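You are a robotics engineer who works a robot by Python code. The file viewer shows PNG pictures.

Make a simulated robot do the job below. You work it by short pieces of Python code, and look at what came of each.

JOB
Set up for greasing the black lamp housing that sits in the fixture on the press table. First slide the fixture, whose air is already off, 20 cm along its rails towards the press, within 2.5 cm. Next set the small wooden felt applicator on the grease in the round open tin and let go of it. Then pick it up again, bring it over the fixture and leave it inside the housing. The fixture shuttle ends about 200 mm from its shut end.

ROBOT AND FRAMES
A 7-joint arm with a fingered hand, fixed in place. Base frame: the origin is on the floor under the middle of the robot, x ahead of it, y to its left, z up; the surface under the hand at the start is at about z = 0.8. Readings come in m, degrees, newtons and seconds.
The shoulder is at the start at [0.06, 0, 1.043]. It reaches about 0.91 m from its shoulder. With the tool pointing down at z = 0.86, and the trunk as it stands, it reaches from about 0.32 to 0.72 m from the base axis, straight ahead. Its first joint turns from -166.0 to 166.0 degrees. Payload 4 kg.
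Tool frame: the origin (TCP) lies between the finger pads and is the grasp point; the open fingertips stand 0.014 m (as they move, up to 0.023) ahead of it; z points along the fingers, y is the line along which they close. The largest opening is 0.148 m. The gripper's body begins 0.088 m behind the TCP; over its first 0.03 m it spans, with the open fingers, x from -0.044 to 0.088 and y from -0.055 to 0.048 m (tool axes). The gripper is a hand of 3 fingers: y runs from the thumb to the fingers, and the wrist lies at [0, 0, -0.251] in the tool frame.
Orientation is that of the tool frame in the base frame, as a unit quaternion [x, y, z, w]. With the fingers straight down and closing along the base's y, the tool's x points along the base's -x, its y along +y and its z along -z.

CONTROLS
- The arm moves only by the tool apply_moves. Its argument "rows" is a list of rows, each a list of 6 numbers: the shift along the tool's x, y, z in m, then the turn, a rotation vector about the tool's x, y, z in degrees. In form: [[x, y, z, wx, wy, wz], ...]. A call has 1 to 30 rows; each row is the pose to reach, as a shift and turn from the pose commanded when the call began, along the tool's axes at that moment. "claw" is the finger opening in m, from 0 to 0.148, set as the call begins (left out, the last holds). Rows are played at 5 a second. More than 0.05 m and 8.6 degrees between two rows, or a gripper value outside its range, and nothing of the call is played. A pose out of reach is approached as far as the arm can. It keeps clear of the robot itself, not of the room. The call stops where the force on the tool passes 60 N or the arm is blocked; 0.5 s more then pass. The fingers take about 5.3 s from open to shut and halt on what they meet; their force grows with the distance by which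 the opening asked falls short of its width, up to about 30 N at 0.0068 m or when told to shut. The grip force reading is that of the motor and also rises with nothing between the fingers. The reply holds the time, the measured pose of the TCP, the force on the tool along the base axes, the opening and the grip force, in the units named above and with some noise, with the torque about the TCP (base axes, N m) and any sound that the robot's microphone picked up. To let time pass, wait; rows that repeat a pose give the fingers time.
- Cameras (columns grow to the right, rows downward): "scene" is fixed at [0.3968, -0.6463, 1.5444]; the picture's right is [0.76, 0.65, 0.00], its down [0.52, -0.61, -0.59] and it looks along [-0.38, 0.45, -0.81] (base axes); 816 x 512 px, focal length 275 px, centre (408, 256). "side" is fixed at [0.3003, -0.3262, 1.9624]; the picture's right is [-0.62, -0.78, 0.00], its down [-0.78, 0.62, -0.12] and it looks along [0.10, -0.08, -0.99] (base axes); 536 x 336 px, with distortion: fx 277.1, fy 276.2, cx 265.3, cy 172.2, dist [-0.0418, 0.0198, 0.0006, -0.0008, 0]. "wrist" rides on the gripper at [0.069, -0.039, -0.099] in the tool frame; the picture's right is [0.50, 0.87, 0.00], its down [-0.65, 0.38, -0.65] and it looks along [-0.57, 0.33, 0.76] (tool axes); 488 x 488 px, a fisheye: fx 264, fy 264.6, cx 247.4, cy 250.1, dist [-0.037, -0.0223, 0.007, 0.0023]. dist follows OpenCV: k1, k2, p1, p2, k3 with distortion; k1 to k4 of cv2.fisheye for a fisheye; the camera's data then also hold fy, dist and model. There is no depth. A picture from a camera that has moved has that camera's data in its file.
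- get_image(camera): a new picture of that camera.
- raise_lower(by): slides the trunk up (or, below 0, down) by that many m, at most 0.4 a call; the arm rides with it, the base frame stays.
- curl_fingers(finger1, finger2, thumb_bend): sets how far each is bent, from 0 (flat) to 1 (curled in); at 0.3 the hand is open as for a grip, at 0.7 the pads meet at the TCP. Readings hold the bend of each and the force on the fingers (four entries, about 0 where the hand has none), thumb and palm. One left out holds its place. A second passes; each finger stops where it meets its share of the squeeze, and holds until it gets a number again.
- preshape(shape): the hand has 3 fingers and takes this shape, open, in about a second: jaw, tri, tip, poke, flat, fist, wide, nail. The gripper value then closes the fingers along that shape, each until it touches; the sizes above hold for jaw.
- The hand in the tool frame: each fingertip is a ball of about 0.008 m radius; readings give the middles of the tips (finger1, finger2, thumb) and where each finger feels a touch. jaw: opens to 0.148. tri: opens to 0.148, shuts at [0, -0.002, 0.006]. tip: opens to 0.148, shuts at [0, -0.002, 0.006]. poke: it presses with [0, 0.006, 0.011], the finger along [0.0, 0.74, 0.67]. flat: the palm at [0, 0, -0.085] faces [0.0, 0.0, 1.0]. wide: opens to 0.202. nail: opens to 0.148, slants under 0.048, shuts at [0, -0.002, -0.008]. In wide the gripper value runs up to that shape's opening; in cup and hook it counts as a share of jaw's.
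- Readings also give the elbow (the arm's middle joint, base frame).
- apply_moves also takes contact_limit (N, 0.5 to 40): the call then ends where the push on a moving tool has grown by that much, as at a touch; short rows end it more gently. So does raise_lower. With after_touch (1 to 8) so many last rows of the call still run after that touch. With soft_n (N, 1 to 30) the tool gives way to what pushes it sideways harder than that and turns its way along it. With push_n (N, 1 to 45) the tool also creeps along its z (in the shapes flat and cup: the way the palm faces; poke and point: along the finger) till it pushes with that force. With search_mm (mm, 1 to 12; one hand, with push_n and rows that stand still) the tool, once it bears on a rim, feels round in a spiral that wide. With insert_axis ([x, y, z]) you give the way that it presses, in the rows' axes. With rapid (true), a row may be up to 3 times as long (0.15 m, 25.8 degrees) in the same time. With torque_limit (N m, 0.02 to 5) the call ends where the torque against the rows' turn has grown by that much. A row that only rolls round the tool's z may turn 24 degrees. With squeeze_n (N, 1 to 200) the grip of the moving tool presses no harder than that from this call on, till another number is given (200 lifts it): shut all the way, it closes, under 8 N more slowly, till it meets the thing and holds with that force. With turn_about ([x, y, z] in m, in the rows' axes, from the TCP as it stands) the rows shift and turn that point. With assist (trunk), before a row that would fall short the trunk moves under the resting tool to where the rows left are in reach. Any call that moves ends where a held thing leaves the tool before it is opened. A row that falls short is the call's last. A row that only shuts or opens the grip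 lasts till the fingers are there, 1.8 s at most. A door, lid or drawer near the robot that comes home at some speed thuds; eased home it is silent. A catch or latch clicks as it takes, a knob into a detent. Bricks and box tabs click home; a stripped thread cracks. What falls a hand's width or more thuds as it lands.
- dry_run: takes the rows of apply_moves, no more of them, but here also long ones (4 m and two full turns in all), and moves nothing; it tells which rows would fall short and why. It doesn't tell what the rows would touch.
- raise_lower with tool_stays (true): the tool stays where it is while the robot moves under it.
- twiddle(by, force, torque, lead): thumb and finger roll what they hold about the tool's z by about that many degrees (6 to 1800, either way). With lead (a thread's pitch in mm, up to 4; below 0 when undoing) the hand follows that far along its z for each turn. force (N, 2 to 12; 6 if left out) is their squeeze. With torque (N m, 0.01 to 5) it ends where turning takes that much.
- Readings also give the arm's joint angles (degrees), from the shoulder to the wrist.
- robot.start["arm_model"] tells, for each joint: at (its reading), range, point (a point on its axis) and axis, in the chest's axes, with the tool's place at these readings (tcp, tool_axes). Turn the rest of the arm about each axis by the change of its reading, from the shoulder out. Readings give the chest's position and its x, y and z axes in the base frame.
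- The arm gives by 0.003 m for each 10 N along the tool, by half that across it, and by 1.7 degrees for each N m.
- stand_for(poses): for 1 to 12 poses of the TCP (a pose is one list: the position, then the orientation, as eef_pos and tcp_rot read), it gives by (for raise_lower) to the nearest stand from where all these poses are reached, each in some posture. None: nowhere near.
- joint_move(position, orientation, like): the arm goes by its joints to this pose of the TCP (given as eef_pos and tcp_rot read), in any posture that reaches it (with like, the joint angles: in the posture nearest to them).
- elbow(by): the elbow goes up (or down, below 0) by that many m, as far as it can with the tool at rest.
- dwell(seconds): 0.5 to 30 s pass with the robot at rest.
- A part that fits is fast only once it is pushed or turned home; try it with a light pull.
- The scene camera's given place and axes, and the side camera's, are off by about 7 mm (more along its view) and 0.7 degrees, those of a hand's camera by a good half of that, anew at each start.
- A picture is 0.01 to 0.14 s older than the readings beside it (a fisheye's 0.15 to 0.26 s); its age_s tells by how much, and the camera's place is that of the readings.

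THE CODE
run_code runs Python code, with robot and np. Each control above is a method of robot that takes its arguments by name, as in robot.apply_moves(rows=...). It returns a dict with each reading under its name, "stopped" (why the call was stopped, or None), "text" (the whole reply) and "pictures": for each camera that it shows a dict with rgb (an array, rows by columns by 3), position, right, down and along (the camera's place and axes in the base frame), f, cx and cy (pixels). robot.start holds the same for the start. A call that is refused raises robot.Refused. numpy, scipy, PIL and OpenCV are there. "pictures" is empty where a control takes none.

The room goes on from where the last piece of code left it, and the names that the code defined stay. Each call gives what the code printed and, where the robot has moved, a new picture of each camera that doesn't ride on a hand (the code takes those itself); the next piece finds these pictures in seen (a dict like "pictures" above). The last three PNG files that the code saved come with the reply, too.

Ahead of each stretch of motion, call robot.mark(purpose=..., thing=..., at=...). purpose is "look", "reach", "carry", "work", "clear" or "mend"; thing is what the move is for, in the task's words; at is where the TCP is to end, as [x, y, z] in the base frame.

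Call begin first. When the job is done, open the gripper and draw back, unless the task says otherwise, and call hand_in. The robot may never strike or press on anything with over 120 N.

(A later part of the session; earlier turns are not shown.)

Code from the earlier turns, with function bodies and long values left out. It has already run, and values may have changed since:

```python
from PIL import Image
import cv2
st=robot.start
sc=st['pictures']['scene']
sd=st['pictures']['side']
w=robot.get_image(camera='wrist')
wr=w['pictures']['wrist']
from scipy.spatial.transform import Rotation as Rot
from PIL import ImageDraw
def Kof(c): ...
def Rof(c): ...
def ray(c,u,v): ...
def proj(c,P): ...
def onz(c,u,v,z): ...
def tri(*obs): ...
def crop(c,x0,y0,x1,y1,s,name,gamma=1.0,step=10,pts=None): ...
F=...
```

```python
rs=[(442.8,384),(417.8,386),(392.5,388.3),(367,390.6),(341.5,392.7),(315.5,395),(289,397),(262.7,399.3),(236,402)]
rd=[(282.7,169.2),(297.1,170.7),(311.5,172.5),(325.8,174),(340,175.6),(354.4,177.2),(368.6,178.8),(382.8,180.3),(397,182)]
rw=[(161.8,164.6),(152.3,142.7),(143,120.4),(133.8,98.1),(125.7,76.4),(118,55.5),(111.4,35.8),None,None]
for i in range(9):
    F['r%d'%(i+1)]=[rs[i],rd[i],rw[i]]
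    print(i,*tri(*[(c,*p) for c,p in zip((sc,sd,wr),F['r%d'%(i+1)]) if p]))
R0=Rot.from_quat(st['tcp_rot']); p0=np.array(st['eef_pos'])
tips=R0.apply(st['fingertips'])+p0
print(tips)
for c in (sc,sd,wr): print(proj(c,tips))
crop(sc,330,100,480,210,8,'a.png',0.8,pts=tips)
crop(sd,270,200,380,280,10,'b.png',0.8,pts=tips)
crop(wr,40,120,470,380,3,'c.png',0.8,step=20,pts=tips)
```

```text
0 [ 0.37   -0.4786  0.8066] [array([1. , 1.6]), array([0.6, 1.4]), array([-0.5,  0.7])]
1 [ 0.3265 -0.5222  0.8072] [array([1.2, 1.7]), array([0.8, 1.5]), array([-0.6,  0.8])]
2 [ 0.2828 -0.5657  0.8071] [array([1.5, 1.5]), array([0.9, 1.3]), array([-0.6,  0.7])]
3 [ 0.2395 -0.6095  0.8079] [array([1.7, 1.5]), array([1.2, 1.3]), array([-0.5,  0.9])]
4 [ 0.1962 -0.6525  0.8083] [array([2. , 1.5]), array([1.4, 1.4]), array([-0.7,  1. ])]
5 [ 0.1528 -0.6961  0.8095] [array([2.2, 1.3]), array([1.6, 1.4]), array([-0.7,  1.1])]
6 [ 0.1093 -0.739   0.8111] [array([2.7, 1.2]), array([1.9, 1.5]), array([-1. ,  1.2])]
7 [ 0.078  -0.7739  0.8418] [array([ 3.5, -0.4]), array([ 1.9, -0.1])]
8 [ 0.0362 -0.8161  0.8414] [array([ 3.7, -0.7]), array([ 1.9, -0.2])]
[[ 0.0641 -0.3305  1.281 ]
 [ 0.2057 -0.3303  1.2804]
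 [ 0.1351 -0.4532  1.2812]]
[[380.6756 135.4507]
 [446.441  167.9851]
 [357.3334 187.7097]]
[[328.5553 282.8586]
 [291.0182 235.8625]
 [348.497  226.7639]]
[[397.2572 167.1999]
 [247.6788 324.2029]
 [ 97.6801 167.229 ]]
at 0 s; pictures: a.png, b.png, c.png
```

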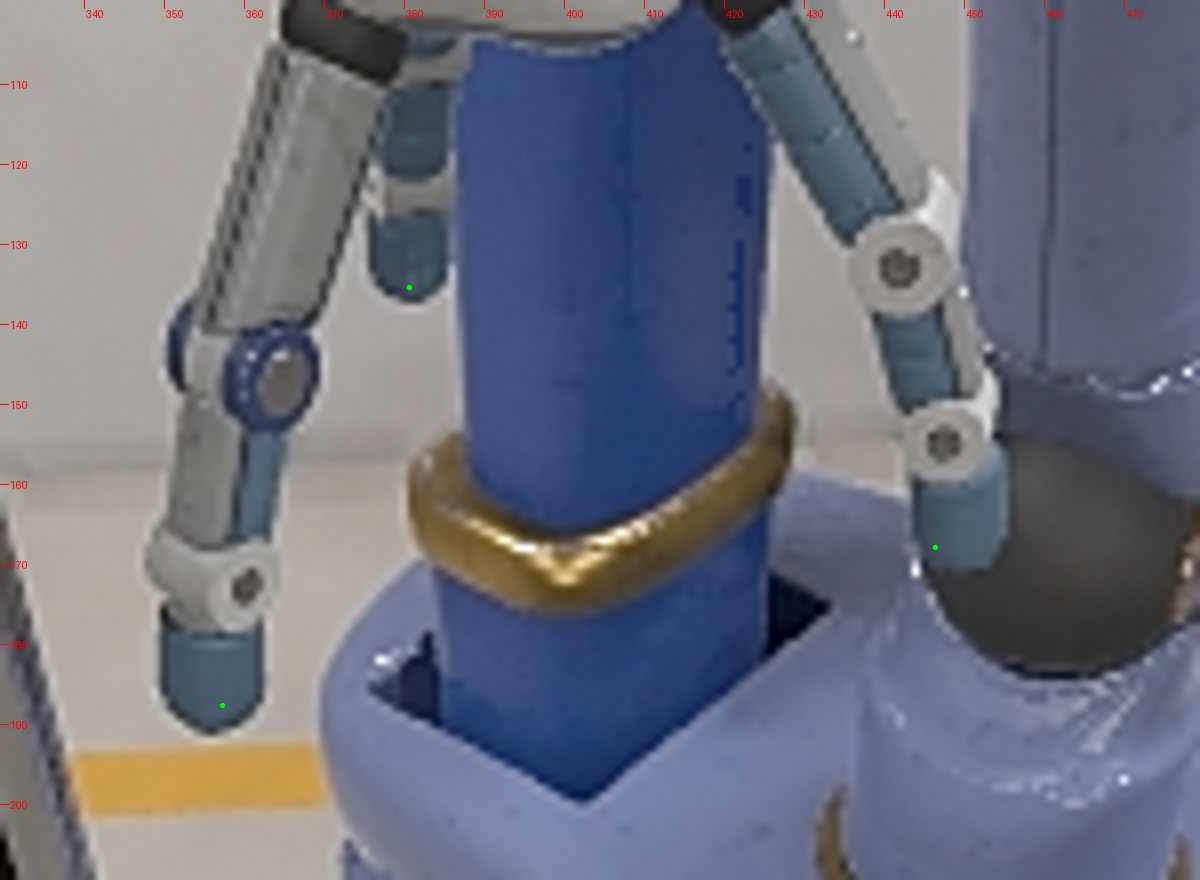

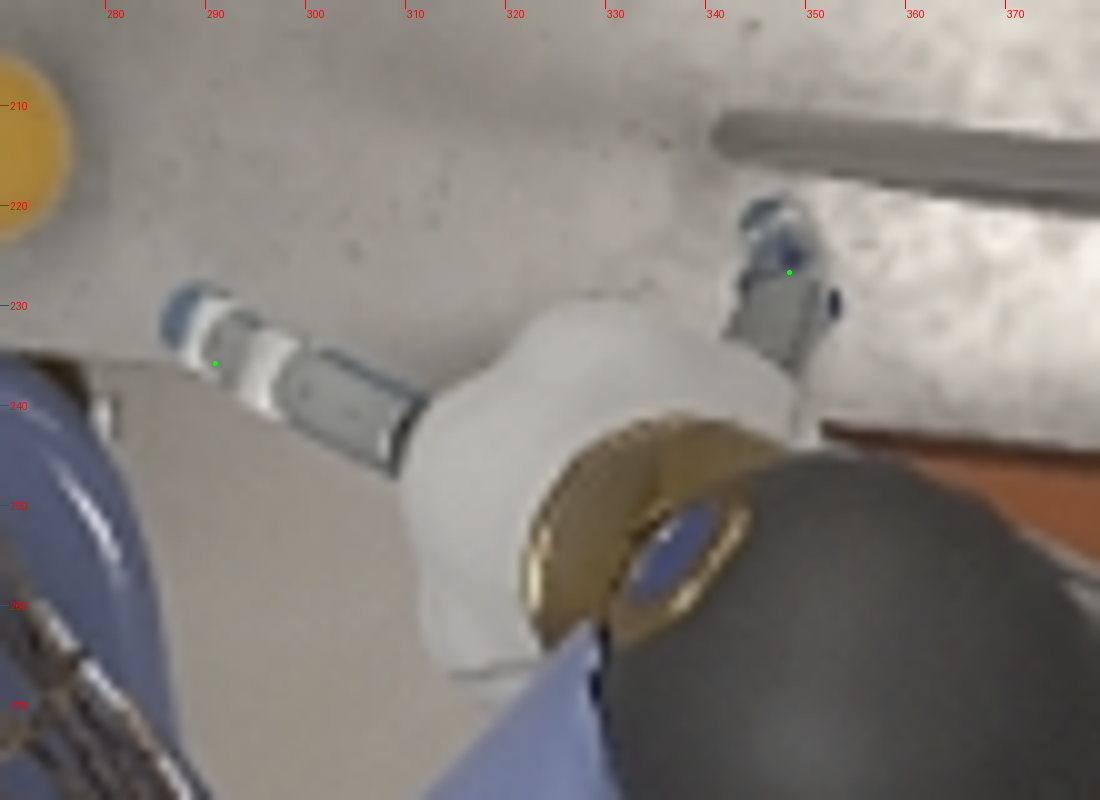

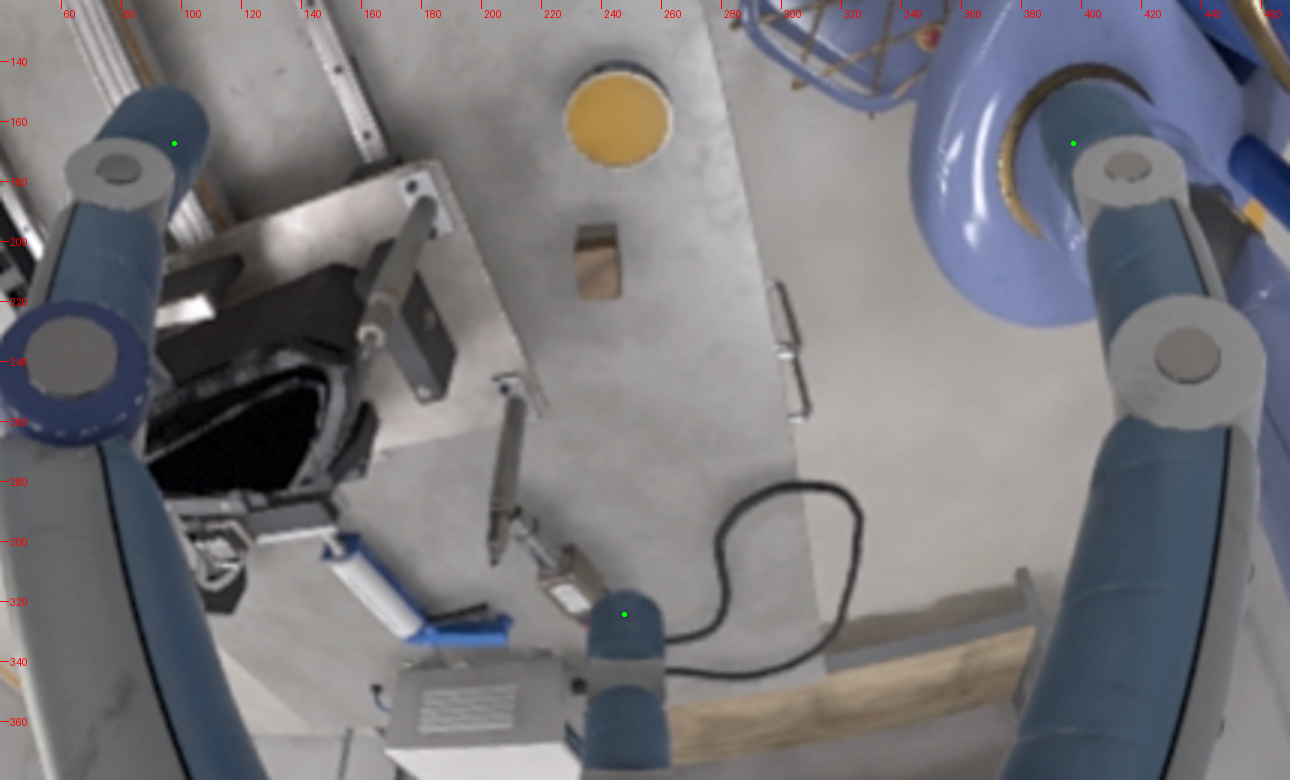

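```python
from scipy.optimize import least_squares
def adj(c,x):
    R=Rof(c); c2=dict(c)
    c2['position']=c['position']+R@x[:3]
    R2=R@Rot.from_rotvec(x[3:6]).as_matrix()
    c2['right'],c2['down'],c2['along']=R2.T
    return c2
OBS=[] # name, camidx, cam, uv, sigma
for k,v in F.items():
    for i,(c,p) in enumerate(zip((sc,sd,wr),v)):
        if p: OBS.append((k,i,c,np.array(p,float),1.0 if k in('Atip','Btip','Ash','app') else 0.4))
KN=[(tips[0],0,sc,(380.5,132.5),1.5),(tips[1],0,sc,(448.3,165),1.5),(tips[2],0,sc,(356.3,185),1.5),(tips[1],1,sd,(289,231.3),1.),(tips[2],1,sd,(346.8,222.8),1.)]
def BA(verbose=True):
    names=sorted({o[0] for o in OBS})
    X0=np.array([tri(*[(o[2],*o[3]) for o in OBS if o[0]==n])[0] for n in names])
    ix={n:i for i,n in enumerate(names)}
    sig=np.array([[.005,.005,.009]+[np.radians(.5)]*3]*2+[[.003,.003,.004]+[np.radians(.3)]*3])
    def f(x):
        C=x[:18].reshape(3,6);X=x[18:].reshape(-1,3)
        r=[(C/sig).ravel()]
        for n,i,c,uv,s in OBS: r.append((proj(adj(c,C[i]),X[ix[n]])[0]-uv)/s)
        for P,i,c,uv,s in KN: r.append((proj(adj(c,C[i]),P)[0]-uv)/s)
        z=np.array([X[ix['r%d'%i]][2] for i in range(1,10)]); r.append((z-z.mean())/.0005)
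        z=np.array([X[ix[n]][2] for n in('bA1','bA2','bB1')]); r.append((z-z.mean())/.0005)
        return np.concatenate(r)
    s=least_squares(f,np.r_[np.zeros(18),X0.ravel()],x_scale=0.01,loss='soft_l1')
    C=s.x[:18].reshape(3,6);X=dict(zip(names,s.x[18:].reshape(-1,3)))
    if verbose:
        print(s.cost,len(s.fun));print(C[:,:3],np.degrees(C[:,3:]))
        for n in names: print(n,X[n])
    return C,X
C,X=BA()
d=X['r9']-X['r1'];print(np.linalg.norm(d)/8,np.degrees(np.arctan2(d[1],d[0])))
SC,SD,WR=adj(sc,C[0]),adj(sd,C[1]),adj(wr,C[2])
print('pole',tri((SC,334,333),(SD,343,213),(WR,188,37)))
print('frame',tri((SC,357,301),(WR,245,50)))
print('speck',tri((SC,356,307.5),(WR,229,46.7)),tri((SC,302.3,363),(WR,167.5,44),(SD,344.7,202)))
```

```text
6.784208490660594 146
[[-0.0009  0.0016  0.0124]
 [-0.      0.0046 -0.004 ]
 [-0.0003 -0.0001 -0.0001]] [[ 0.1705  0.0716 -0.0937]
 [-0.3762  0.3131 -0.0997]
 [-0.1064 -0.0287  0.0038]]
Ash [ 0.3656 -0.4071  1.0362]
Atip [ 0.3656 -0.4072  1.0565]
Btip [ 0.5053 -0.2659  1.0512]
app [ 0.376  -0.2593  0.8406]
bA1 [ 0.3536 -0.4235  0.8804]
bA2 [ 0.3822 -0.395   0.8803]
bB1 [ 0.4943 -0.2834  0.8803]
blk1 [ 0.4202 -0.4148  0.9377]
blk2 [ 0.4841 -0.3498  0.9331]
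r1 [ 0.3617 -0.4763  0.8207]
r2 [ 0.3191 -0.5189  0.8207]
r3 [ 0.2765 -0.5616  0.8207]
r4 [ 0.2342 -0.6046  0.8207]
r5 [ 0.1917 -0.6468  0.8207]
r6 [ 0.1491 -0.6898  0.8207]
r7 [ 0.1059 -0.7325  0.8207]
r8 [ 0.0634 -0.7752  0.8207]
r9 [ 0.0212 -0.8183  0.8207]
tin [ 0.257  -0.3085  0.8253]
0.06032680862009971 -134.8748661384685
pole (array([ 0.06  , -0.5603,  0.8025]), [array([0.7, 0.2]), array([0.4, 0.2]), array([-0.3, -0. ])])
frame (array([ 0.0316, -0.4431,  0.7866]), [array([ 2.6, -0.5]), array([-1.6, -2.8])])
speck (array([ 0.0456, -0.4691,  0.7983]), [array([-0.2,  0. ]), array([0.1, 0.2])]) (array([ 0.0774, -0.624 ,  0.7791]), [array([20.2, -5. ]), array([-5.3, -7.9]), array([ 5.7, -1.5])])
at 0 s; pictures: none, as the robot has not moved
```

```python
U=np.array([-1,-1,0])/2**.5; V=np.array([1,-1,0])/2**.5; Z=np.array([0,0,1.])
def uv(P): P=np.array(P); return np.stack([P@U,P@V,P@Z],-1)
def W(u,v,z): return u*U+v*V+z*Z
print('nut',tri((SC,571,330),(WR,207,287)))
print('Bsh',tri((SC,580.5,321.5),(WR,205,301)))
print('rim corner',uv(tri((SC,514.5,382),(SD,256,149),(WR,147.5,247))[0]))
print('rim corner2',tri((SC,579,423),(SD,234,127),(WR,137,283)))
crop(sc,470,300,520,345,20,'a.png',0.8,step=5)
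crop(sd,222,182,282,230,18,'b.png',0.8,step=5)
crop(wr,218,183,263,228,20,'c.png',0.8,step=5)
Rdown=Rot.from_quat([0,1,0,0])
def yaw(deg): return Rot.from_euler('z',deg,degrees=True)*Rdown
cmd=[p0.copy(),R0]
def rel(poses):
    return [list(map(float,np.r_[cmd[1].inv().apply(p-cmd[0]),(cmd[1].inv()*R).as_rotvec(degrees=True)])) for p,R in poses]
PB=np.array([0.507,-0.268,0])
print(robot.dry_run(rows=rel([(PB+Z*1.11,yaw(-45)),(PB+Z*.99,yaw(-45)),(PB+Z*.99+.2*U,yaw(-45)),(PB+Z*1.1+.2*U,yaw(-45))]))['text'])
```

```text
nut (array([ 0.5074, -0.2643,  0.991 ]), [array([-0.7,  0.5]), array([0.4, 0.6])])
Bsh (array([ 0.5059, -0.265 ,  1.0332]), [array([-0.6,  0.5]), array([0.4, 0.6])])
rim corner [-0.0311  0.6319  0.9822]
rim corner2 (array([ 0.5802, -0.4162,  0.9953]), [array([ 0.8, -0.1]), array([ 1. , -0.7]), array([1.5, 0.1])])
every row is in reach
fingertips at the last pose, as now bent (base frame): [[0.345, -0.331, 1.094], [0.445, -0.431, 1.094], [0.308, -0.468, 1.094]]
at 0 s; pictures: scene, side, a.png, b.png, c.png
```

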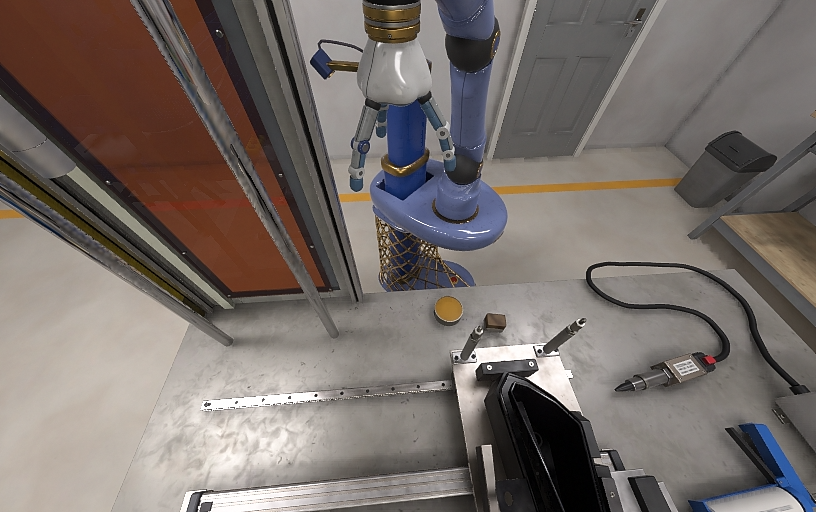

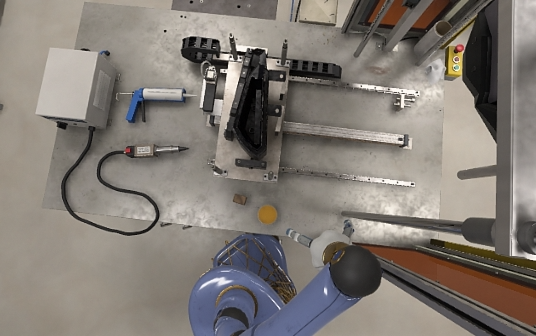

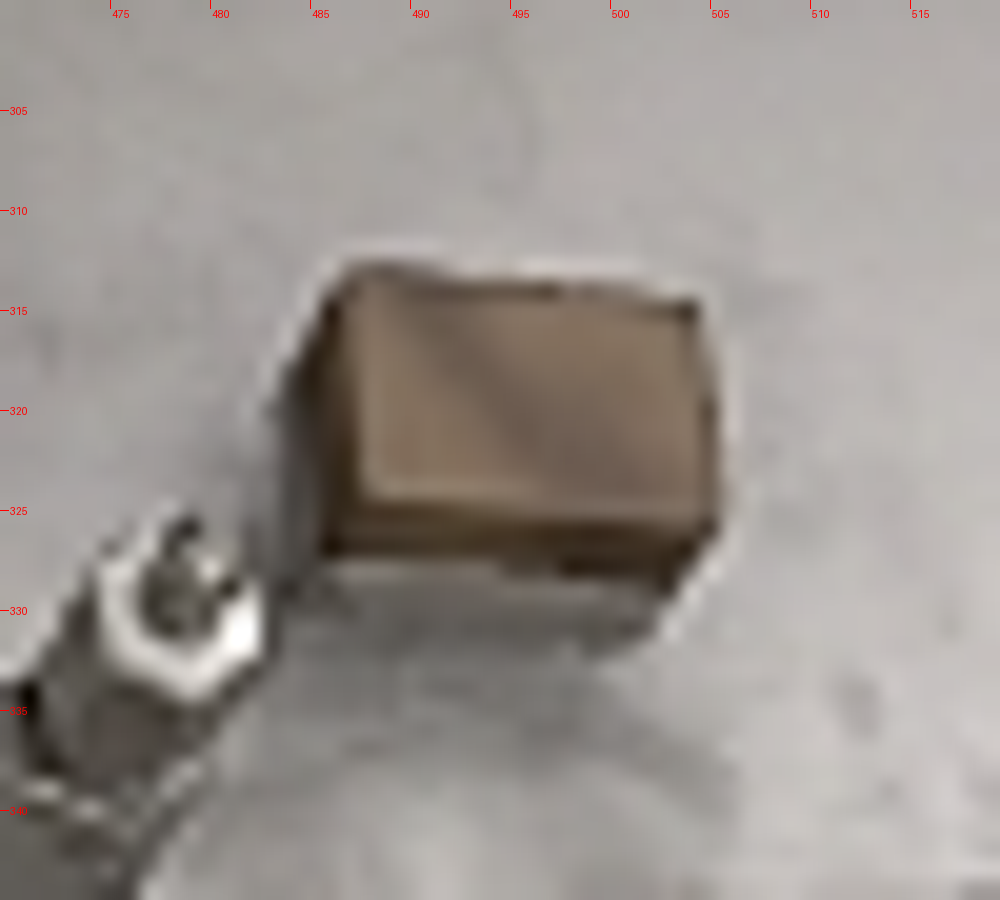

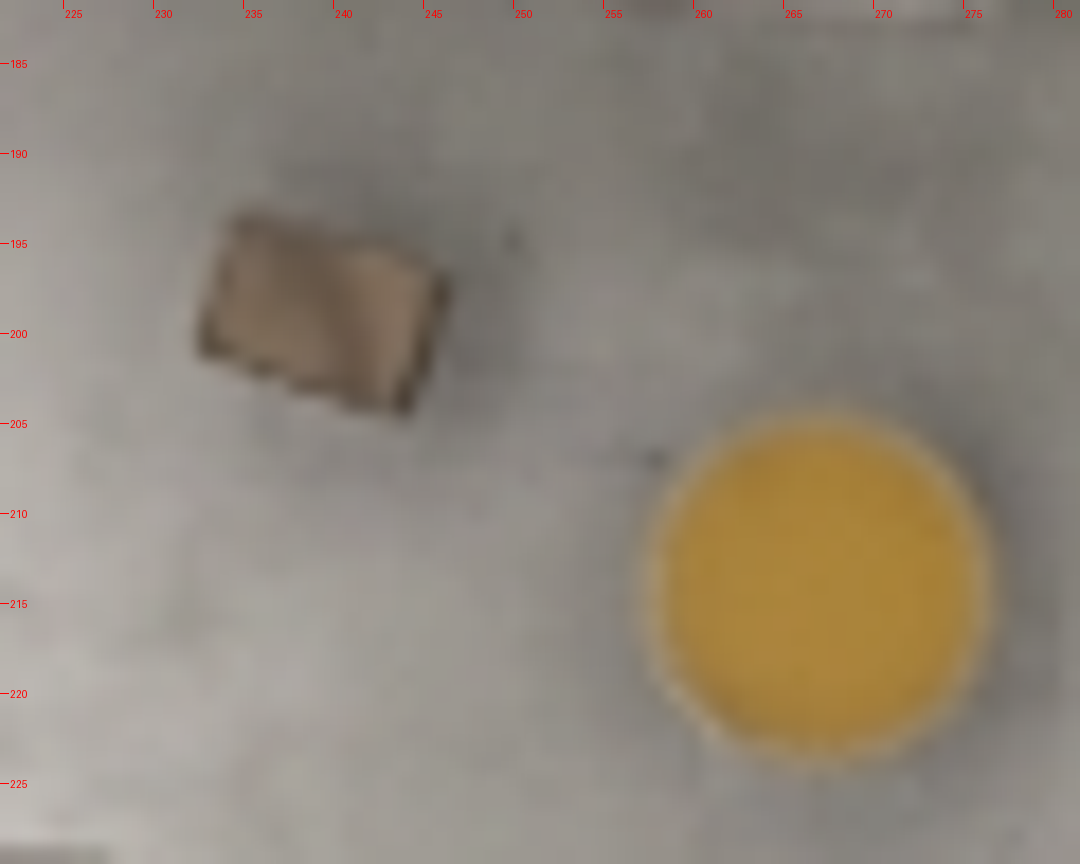

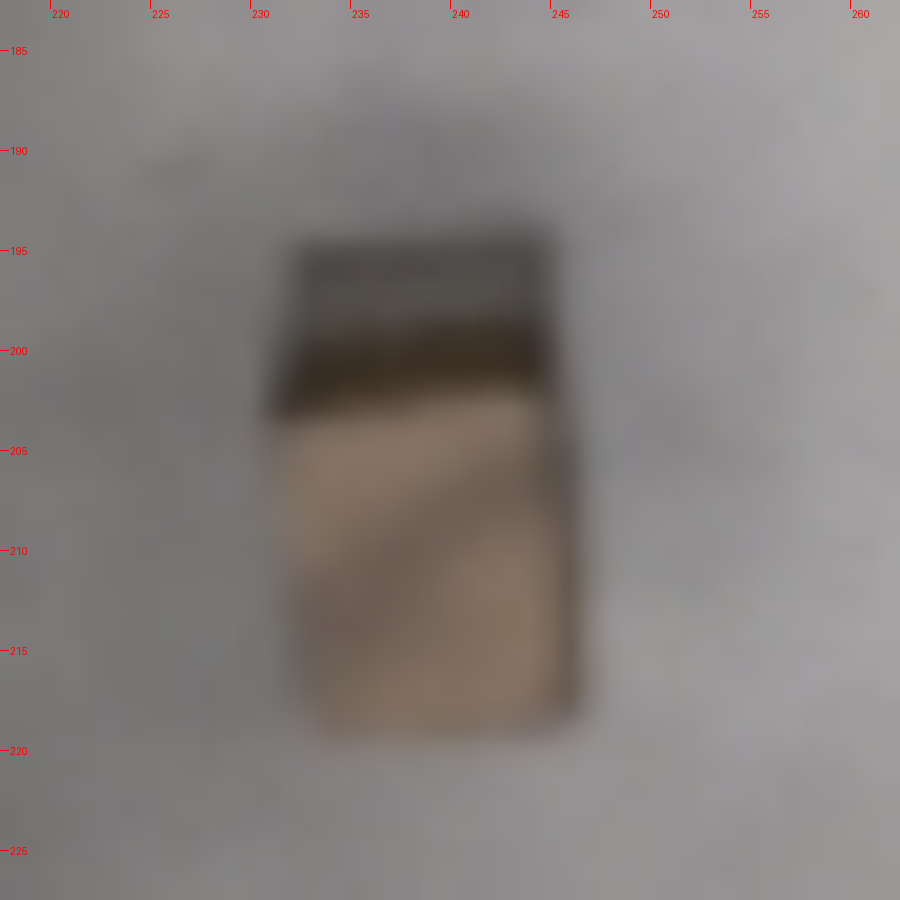

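```python
from scipy.spatial.transform import Slerp
from math import comb
def path(ctrl,Rend=None,speed=0.18,rspeed=35,rspan=(0,1),nmin=2):
    P=np.array([cmd[0]]+[np.array(c,float) for c in ctrl]);n=len(P)-1
    t=np.linspace(0,1,400)
    B=sum(comb(n,i)*((1-t)**(n-i)*t**i)[:,None]*P[i] for i in range(n+1))
    s=np.r_[0,np.cumsum(np.linalg.norm(np.diff(B,axis=0),axis=1))]
    Rend=cmd[1] if Rend is None else Rend
    ang=np.degrees((cmd[1].inv()*Rend).magnitude())
    N=int(np.ceil(max(nmin,5*1.3*s[-1]/speed,5*1.3*ang/rspeed/(rspan[1]-rspan[0]))))
    tt=np.linspace(0,1,201); vv=np.minimum(1,np.minimum(tt,1-tt)/0.23); ss=np.cumsum(vv); ss/=ss[-1]
    sl=Slerp([0,1],Rot.concatenate([cmd[1],Rend]))
    out=[]
    for k in range(1,N+1):
        a=np.interp(k/N,tt,ss)
        p=np.array([np.interp(a*s[-1],s,B[:,j]) for j in range(3)]) if s[-1]>1e-9 else P[0]
        out.append((p,sl(float(np.clip((a-rspan[0])/(rspan[1]-rspan[0]),0,1)))))
    return out
def play(poses,show=True,**kw):
    global last
    r=robot.apply_moves(rows=rel(poses),**kw); last=r
    if r['stopped'] or 'soft_n' in kw or 'push_n' in kw:
        cmd[0]=np.array(r['eef_pos']);cmd[1]=Rot.from_quat(r['tcp_rot'])
    else: cmd[0],cmd[1]=poses[-1]
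    if show: print(r['text'])
    return r
def hold(n): return [(cmd[0].copy(),cmd[1])]*n
def wpic(name='w.png',g=0.8):
    c=robot.get_image(camera='wrist')['pictures']['wrist']
    crop(c,0,0,488,488,2,name,g,step=40); return c
def L(p): return [round(float(x),4) for x in p]
robot.mark(purpose='reach',thing='fixture',at=L(PB+Z*0.985))
ps=path([[0.33,-0.30,1.26],PB+Z*1.2,PB+Z*1.11],yaw(-45),speed=0.2)
print(len(ps))
r=play(ps,claw=0.06)
w1=wpic()
```

```text
15
t: 3.4
eef_pos: [0.5064, -0.2677, 1.1106]
tcp_rot: [0.381, 0.925, -0.002, 0.001]
wrist_force: [0.7, -0.8, 0.5]
ft_torque: [-0.03, 0.01, 0.01]
grip_width: 0.0595
grasp_force: 0.1
shape: jaw
bend: [0.54, 0.54, 0.54]
finger forces: [0.0, 0.0, 0.0, 0.1, 0.1, 0.1]
fingertips: [[0.0326, 0.0189, 0.0063], [-0.0334, 0.0196, 0.0064], [0.0005, -0.0376, 0.0059]]
joint angles: [35.3, 29.8, 7.8, 59.0, -4.1, 91.3, -73.8]
elbow: [0.2254, -0.1112, 1.3144]
joints allow a turn about the tool's z of: [260.0, -110.0]
trunk travel left (down, up): [-0.478, 0.112]
chest position: [0.0019, 0.0001, 1.0424]
chest axes: [[1.0, 0.0, 0.0], [0.0, 1.0, 0.0], [0.0, 0.0, 1.0]]
at 3 s; pictures: scene, side, w.png
```

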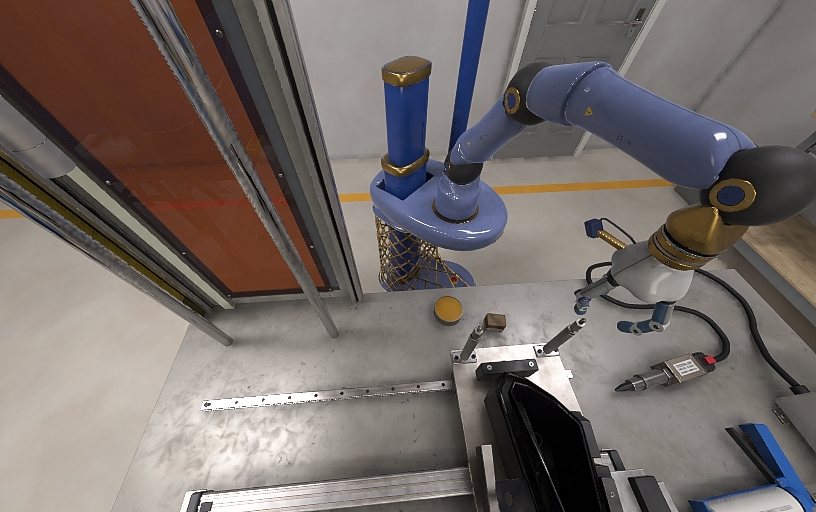

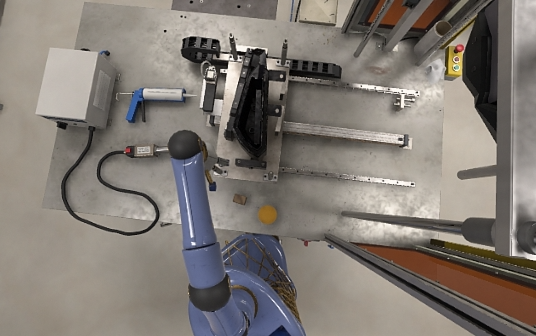

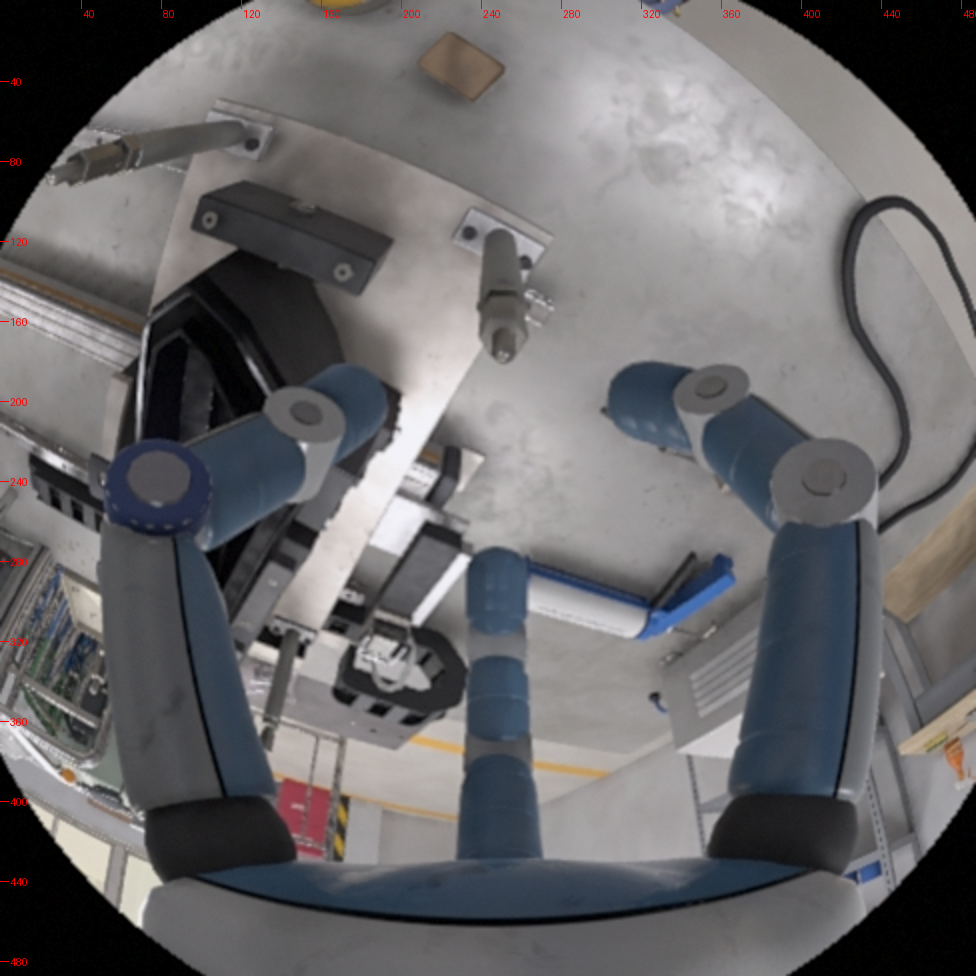

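```python
s1=seen['scene']; d1=seen['side']; r1=r
crop(w1,190,0,300,200,6,'a.png',0.8)
crop(w1,10,40,210,290,5,'b.png',0.55)
tips1=Rot.from_quat(r['tcp_rot']).apply(r['fingertips'])+r['eef_pos']
crop(adj(s1,C[0]),550,210,710,360,7,'c.png',0.8,pts=tips1)
```

```text
at 3 s; pictures: a.png, b.png, c.png
```

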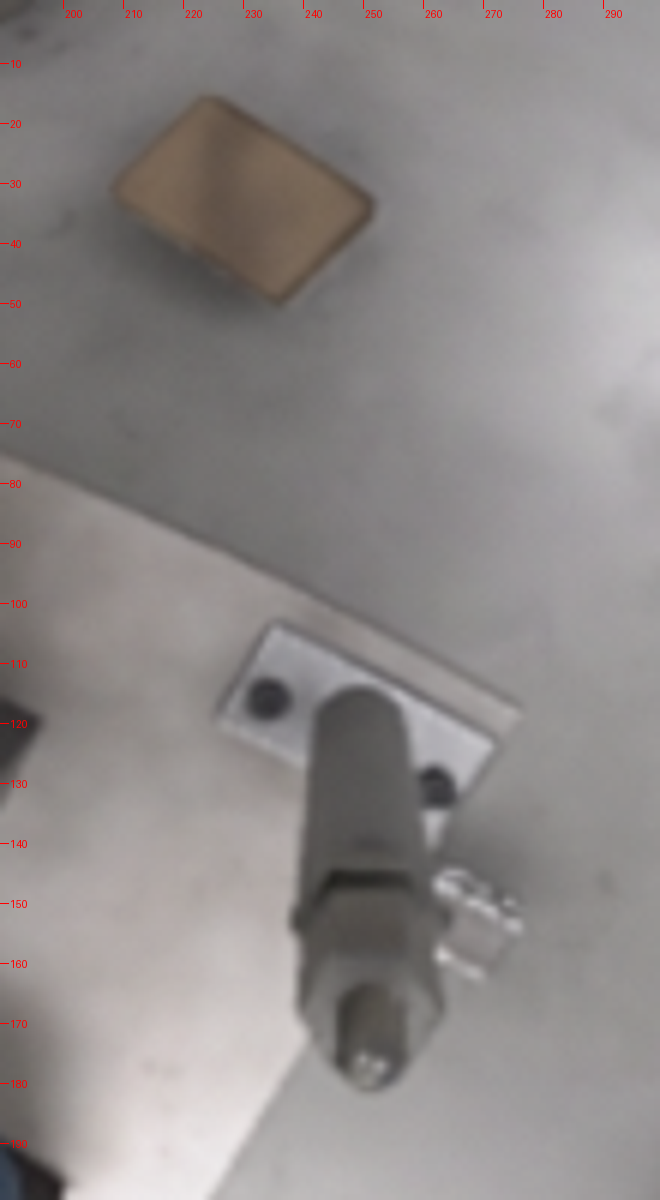

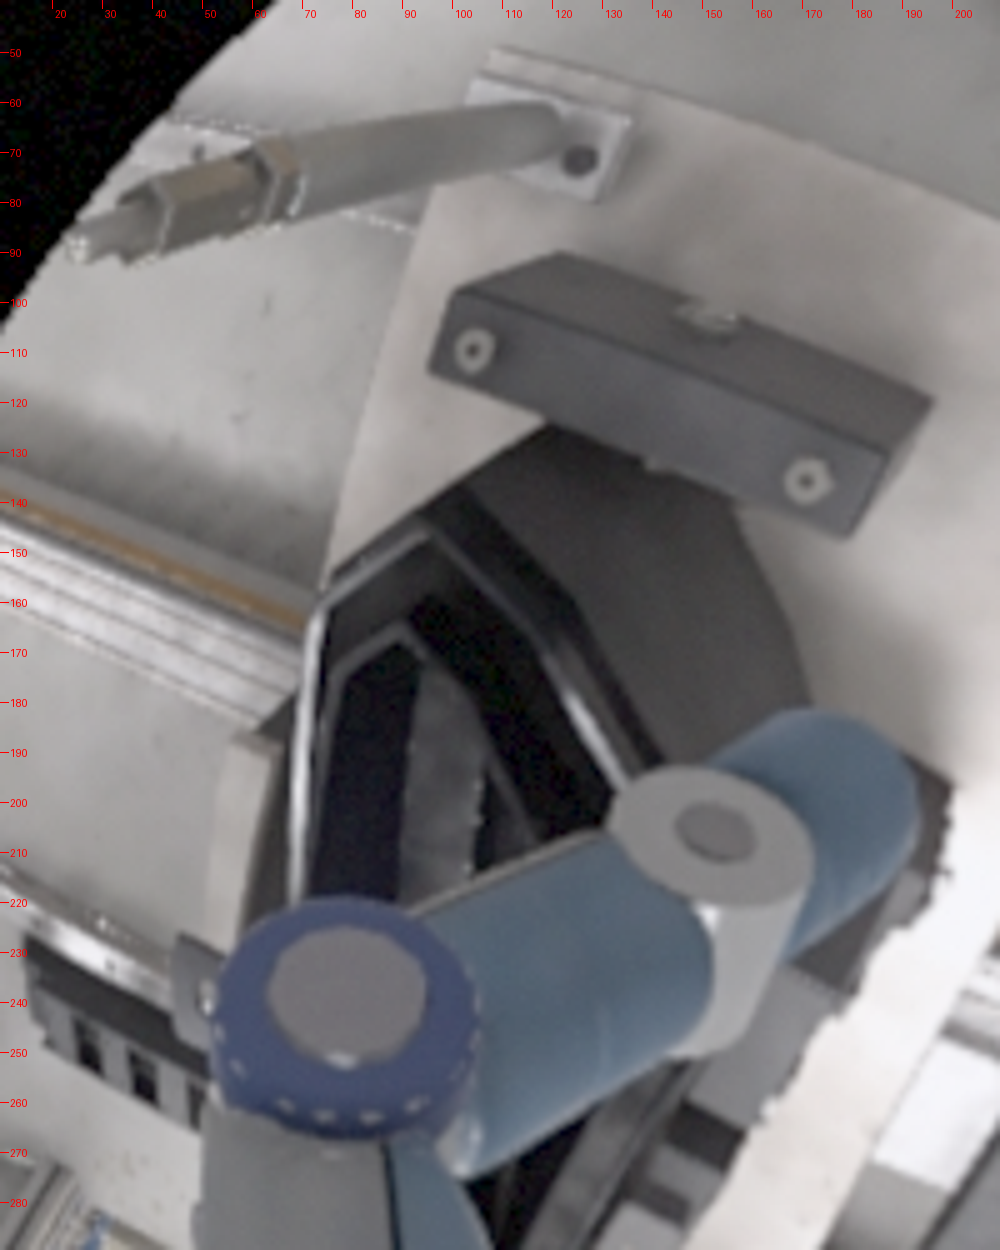

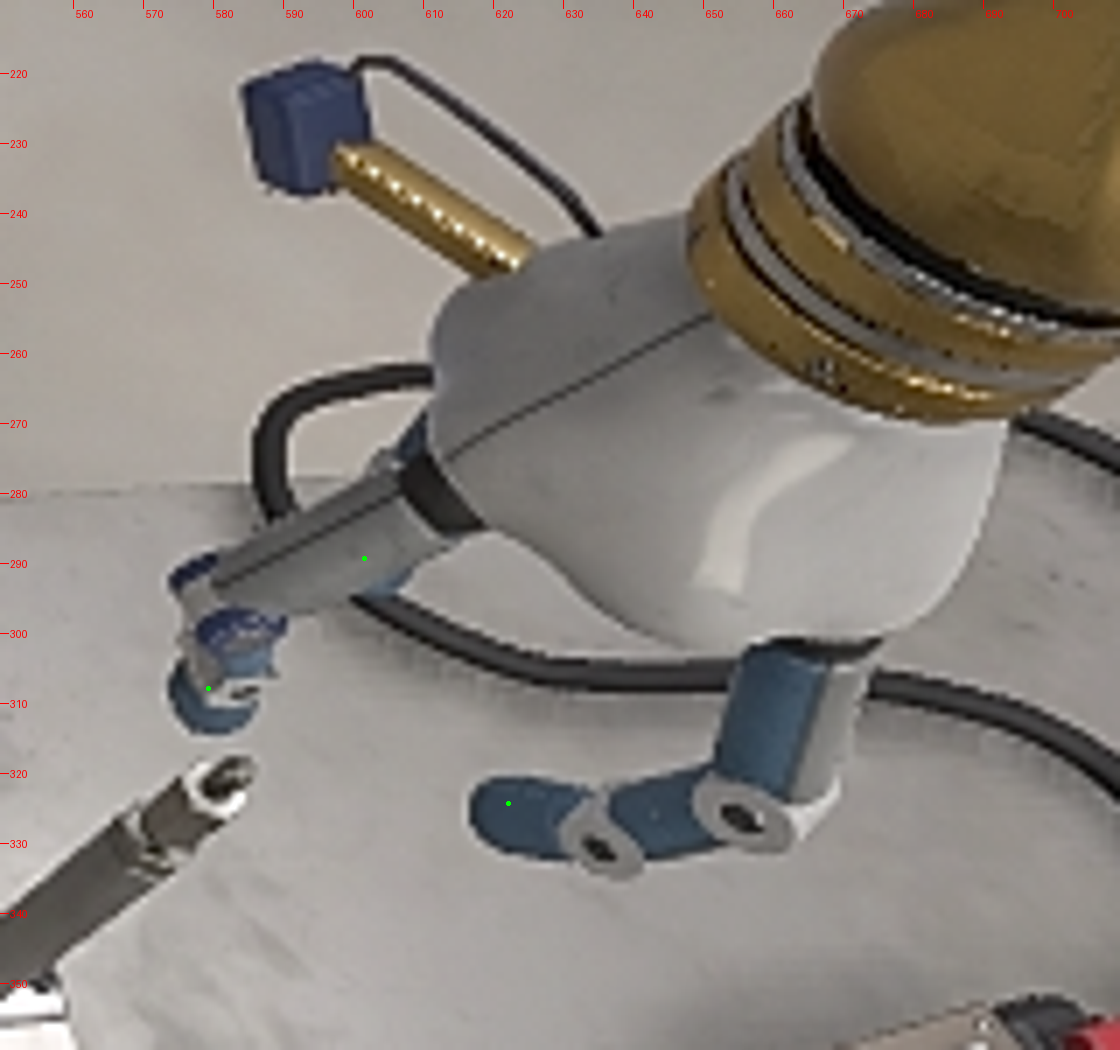

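```python
def add(n,i,c,u,v,s=0.5): OBS.append((n,i,c,np.array([u,v],float),s))
add('bB1',2,w1,234.3,116);add('bA2',2,w1,125.5,71.7);add('blk1',2,w1,104.3,109.6);add('blk2',2,w1,171,135.8)
add('Btip',2,w1,251,177.3,1);add('Atip',2,w1,24,89.5,1.5);add('r1',2,w1,49.2,69.8,.7)
for n,a,b,c_,d_ in [('a1',(487,312.7),(244.3,204.7),(245.2,202),(224,14.5)),('a2',(504.6,314.4),(232.3,201),(246.8,219),(252.8,33.5)),('a3',(505.7,325.7),(234.3,193.2),(232.8,220),(236,51)),('a4',(487.6,324.3),(246.5,196.7),(230.7,203.3),(207.3,31.3))]:
    add(n,0,sc,*a,.6);add(n,1,sd,*b,.6);add(n,2,wr,*c_,.6);add(n,2,w1,*d_,.6)
add('h1',0,sc,515,381.5,.8);add('h1',1,sd,256,149,.8);add('h1',2,wr,147.5,247,1.5);add('h1',2,w1,90,165.5,.8)
KN+= [(tips1[1],0,sc,(622.5,326),1.5),(tips1[2],0,sc,(579.7,308.3),1.5)]
C,X=BA()
SC,SD,WR,W1=adj(sc,C[0]),adj(sd,C[1]),adj(wr,C[2]),adj(w1,C[2])
print(onz(W1,262,130.7,X['bB1'][2]))
print([np.linalg.norm(X['a%d'%(i+1)]-X['a%d'%((i+1)%4+1)]) for i in range(4)])
```

```text
95.50971334859474 204
[[-0.0008  0.003   0.0137]
 [ 0.0003  0.0045 -0.0019]
 [-0.0004  0.0006  0.0006]] [[ 0.4343  0.0684 -0.1082]
 [-0.4678  0.292  -0.1466]
 [-0.042   0.0762 -0.0547]]
Ash [ 0.3646 -0.4062  1.0372]
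Atip [ 0.3655 -0.4054  1.0541]
Btip [ 0.5034 -0.2654  1.0519]
a1 [ 0.3452 -0.258   0.8446]
a2 [ 0.3852 -0.2306  0.8444]
a3 [ 0.4051 -0.2582  0.8446]
a4 [ 0.3645 -0.2857  0.8453]
app [ 0.3743 -0.2588  0.843 ]
bA1 [ 0.3522 -0.4224  0.8827]
bA2 [ 0.3807 -0.3943  0.8827]
bB1 [ 0.4919 -0.2825  0.8825]
blk1 [ 0.4189 -0.4125  0.9353]
blk2 [ 0.4823 -0.3488  0.9343]
h1 [ 0.4666 -0.4239  0.9879]
r1 [ 0.3596 -0.475   0.8246]
r2 [ 0.3178 -0.5172  0.8245]
r3 [ 0.2755 -0.5597  0.8245]
r4 [ 0.2335 -0.6025  0.8245]
r5 [ 0.1914 -0.6444  0.8245]
r6 [ 0.1491 -0.6871  0.8245]
r7 [ 0.1063 -0.7296  0.8246]
r8 [ 0.0641 -0.7719  0.8245]
r9 [ 0.0222 -0.8148  0.8245]
tin [ 0.2559 -0.308   0.8285]
[ 0.5194 -0.2542  0.8825]
[np.float64(0.048462609205410914), np.float64(0.033962910750304956), np.float64(0.04896520799029746), np.float64(0.03372075902805469)]
at 3 s; pictures: none, as the robot has not moved
```

```python
def res(th=1.2):
    for j,(n,i,c,p,s) in enumerate(OBS):
        e=proj(adj(c,C[i]),X[n])[0]-p
        if np.linalg.norm(e)>th: print(j,n,i,p,e)
res()
print(proj(W1,X['r2']))
```

```text
3 Atip 0 [479. 326.] [1.7998 0.1199]
5 Atip 2 [160.5 240. ] [ 0.3471 -1.6369]
59 r1 2 [49.2 69.8] [46.5238 11.7334]
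78 h1 2 [147.5 247. ] [-0.6092  1.2887]
[[70.4465 74.7   ]]
at 3 s; pictures: none, as the robot has not moved
```

```python
OBS[59]=('r3',)+OBS[59][1:]
C,X=BA(); res()
SC,SD,WR,W1=adj(sc,C[0]),adj(sd,C[1]),adj(wr,C[2]),adj(w1,C[2])
b2=onz(W1,262,130.7,X['bB1'][2]);print((b2+X['bB1'])/2, onz(W1,251,167.5,1.034),onz(W1,249.5,121,X['bB1'][2]))
print(np.linalg.norm(onz(W1,241,125,0.9)-onz(W1,258,125,0.9)))
```

```text
13.336365989921656 204
[[-0.0005  0.0023  0.0135]
 [ 0.0002  0.0048 -0.0028]
 [ 0.0002  0.001   0.0009]] [[ 0.3224  0.0346 -0.2003]
 [-0.4426  0.2682 -0.1939]
 [-0.0058  0.0381 -0.0384]]
Ash [ 0.365  -0.406   1.0367]
Atip [ 0.3659 -0.4052  1.0539]
Btip [ 0.5038 -0.2651  1.0518]
a1 [ 0.3455 -0.2577  0.8439]
a2 [ 0.3855 -0.2303  0.8436]
a3 [ 0.4054 -0.2579  0.8439]
a4 [ 0.3648 -0.2854  0.8445]
app [ 0.3748 -0.2585  0.842 ]
bA1 [ 0.3527 -0.4223  0.8819]
bA2 [ 0.3811 -0.3942  0.8819]
bB1 [ 0.4925 -0.2822  0.8818]
blk1 [ 0.4194 -0.4124  0.9349]
blk2 [ 0.4828 -0.3485  0.9339]
h1 [ 0.467  -0.4237  0.9877]
r1 [ 0.3609 -0.4748  0.822 ]
r2 [ 0.3185 -0.5174  0.822 ]
r3 [ 0.2762 -0.56    0.822 ]
r4 [ 0.234 -0.603  0.822]
r5 [ 0.1918 -0.6451  0.822 ]
r6 [ 0.1493 -0.6881  0.822 ]
r7 [ 0.1064 -0.7307  0.822 ]
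r8 [ 0.0642 -0.7733  0.822 ]
r9 [ 0.0222 -0.8164  0.822 ]
tin [ 0.2562 -0.3077  0.8271]
3 Atip 0 [479. 326.] [1.8411 0.0801]
5 Atip 2 [160.5 240. ] [ 0.25   -1.5881]
78 h1 2 [147.5 247. ] [-0.6697  1.4022]
[ 0.5062 -0.268   0.8818] [ 0.5043 -0.2651  1.034 ] [ 0.5035 -0.2657  0.8818]
0.019893220357156207
at 3 s; pictures: none, as the robot has not moved
```

```python
PB=np.array([0.5045,-0.2658,0])
robot.mark(purpose='reach',thing='fixture',at=L(PB+Z*0.983))
r=play(path([PB+Z*1.07,PB+Z*0.983],speed=0.12),claw=0.04)
if not r['stopped']:
    r=play(hold(1),claw=0.0)
w2=wpic()
```

```text
t: 5.2
eef_pos: [0.5055, -0.2664, 0.9829]
tcp_rot: [0.381, 0.925, -0.002, 0.001]
wrist_force: [0.0, 0.0, -0.6]
ft_torque: [-0.02, 0.0, 0.0]
grip_width: 0.0405
grasp_force: 0.1
shape: jaw
bend: [0.59, 0.59, 0.59]
finger forces: [0.0, 0.0, 0.0, 0.1, 0.1, 0.0]
fingertips: [[0.0243, 0.0139, 0.0054], [-0.0242, 0.0141, 0.0061], [0.0004, -0.028, 0.0061]]
joint angles: [35.8, 30.7, 7.4, 80.3, -4.3, 69.2, -73.2]
elbow: [0.2249, -0.1127, 1.3152]
joints allow a turn about the tool's z of: [280.0, -130.0]
trunk travel left (down, up): [-0.478, 0.112]
chest position: [0.002, 0.0001, 1.0424]
chest axes: [[1.0, 0.0, -0.0001], [0.0, 1.0, 0.0], [0.0001, 0.0, 1.0]]
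t: 7.1
eef_pos: [0.5047, -0.2676, 0.981]
tcp_rot: [0.38, 0.925, -0.002, 0.002]
wrist_force: [2.3, 0.5, 1.2]
mean force: [0.58, 0.09, 0.12]
ft_torque: [0.01, -0.05, 0.06]
grip_width: 0.0155
grasp_force: 29.7
shape: jaw
bend: [0.66, 0.67, 0.66]
finger forces: [27.4, 28.0, 0.1, 0.0, 25.8, 0.0]
fingertips: [[0.0133, 0.0085, 0.0052], [-0.0119, 0.0068, 0.0062], [-0.0004, -0.0143, 0.0049]]
touch: [[0.0109, 0.0057, 0.0056], [-0.0075, 0.005, 0.006], [0.0007, -0.0091, 0.0049]]
joint angles: [35.9, 30.7, 7.4, 80.3, -4.2, 69.0, -73.3]
elbow: [0.2249, -0.1127, 1.3152]
joints allow a turn about the tool's z of: [280.0, -130.0]
trunk travel left (down, up): [-0.478, 0.112]
chest position: [0.0023, -0.0, 1.0424]
chest axes: [[1.0, 0.0, -0.0004], [0.0, 1.0, 0.0001], [0.0004, -0.0001, 1.0]]
at 7 s; pictures: scene, side, w.png
```

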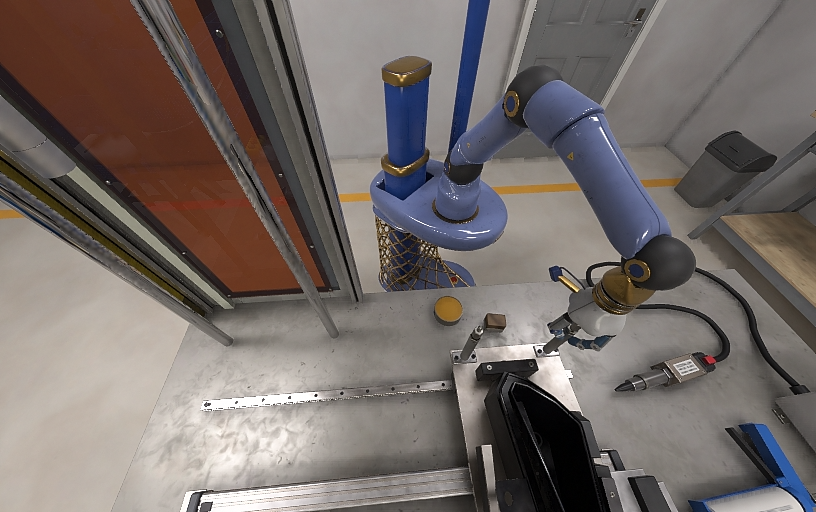

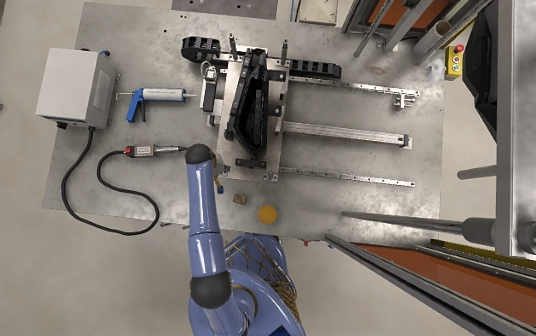

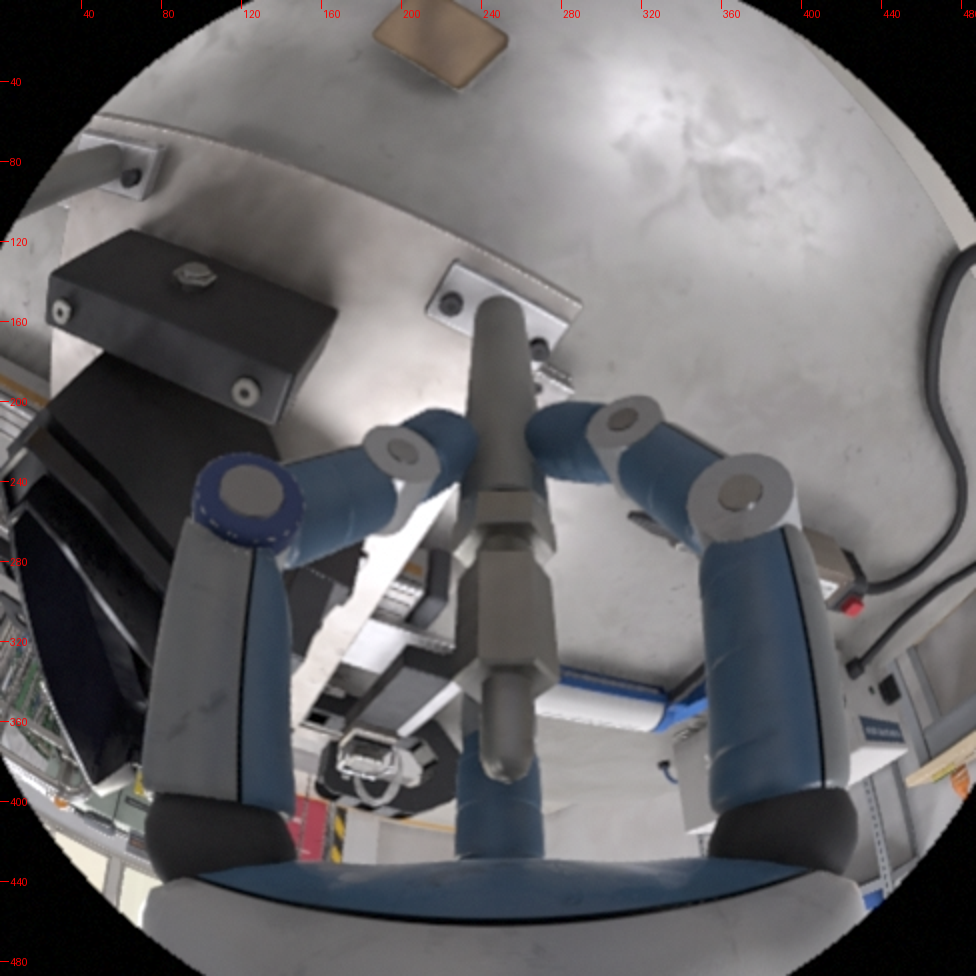

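```python
pg=np.array(r['eef_pos'])
tgt=cmd[0]+0.202*U
robot.mark(purpose='work',thing='fixture',at=L(tgt))
ps=path([tgt],speed=0.055);print(len(ps))
r=play(ps)
print(uv(np.array(r['eef_pos'])-pg))
w3=wpic()
```

```text
24
t: 12.1
eef_pos: [0.3697, -0.4009, 0.9821]
tcp_rot: [0.379, 0.926, 0.006, 0.001]
wrist_force: [16.8, 15.2, 1.3]
ft_torque: [0.22, -0.16, 0.08]
grip_width: 0.0154
grasp_force: 30.1
shape: jaw
bend: [0.64, 0.65, 0.68]
finger forces: [35.4, 30.6, 0.0, 0.0, 16.6, 0.0]
fingertips: [[0.0141, 0.0162, 0.0057], [-0.0126, 0.01, 0.0074], [0.0002, -0.0057, 0.0005]]
touch: [[0.0101, 0.0128, 0.0057], [-0.0093, 0.0089, 0.007], [0.001, -0.0012, 0.0016]]
joint angles: [55.7, 29.0, 4.0, 82.9, -1.2, 68.3, -97.3]
elbow: [0.1713, -0.1593, 1.3187]
joints allow a turn about the tool's z of: [310.0, -110.0]
trunk travel left (down, up): [-0.478, 0.112]
chest position: [0.0018, 0.0007, 1.043]
chest axes: [[1.0, 0.0001, -0.0017], [-0.0001, 1.0, -0.0013], [0.0017, 0.0013, 1.0]]
[ 0.1897 -0.0012  0.0011]
at 12 s; pictures: scene, side, w.png
```

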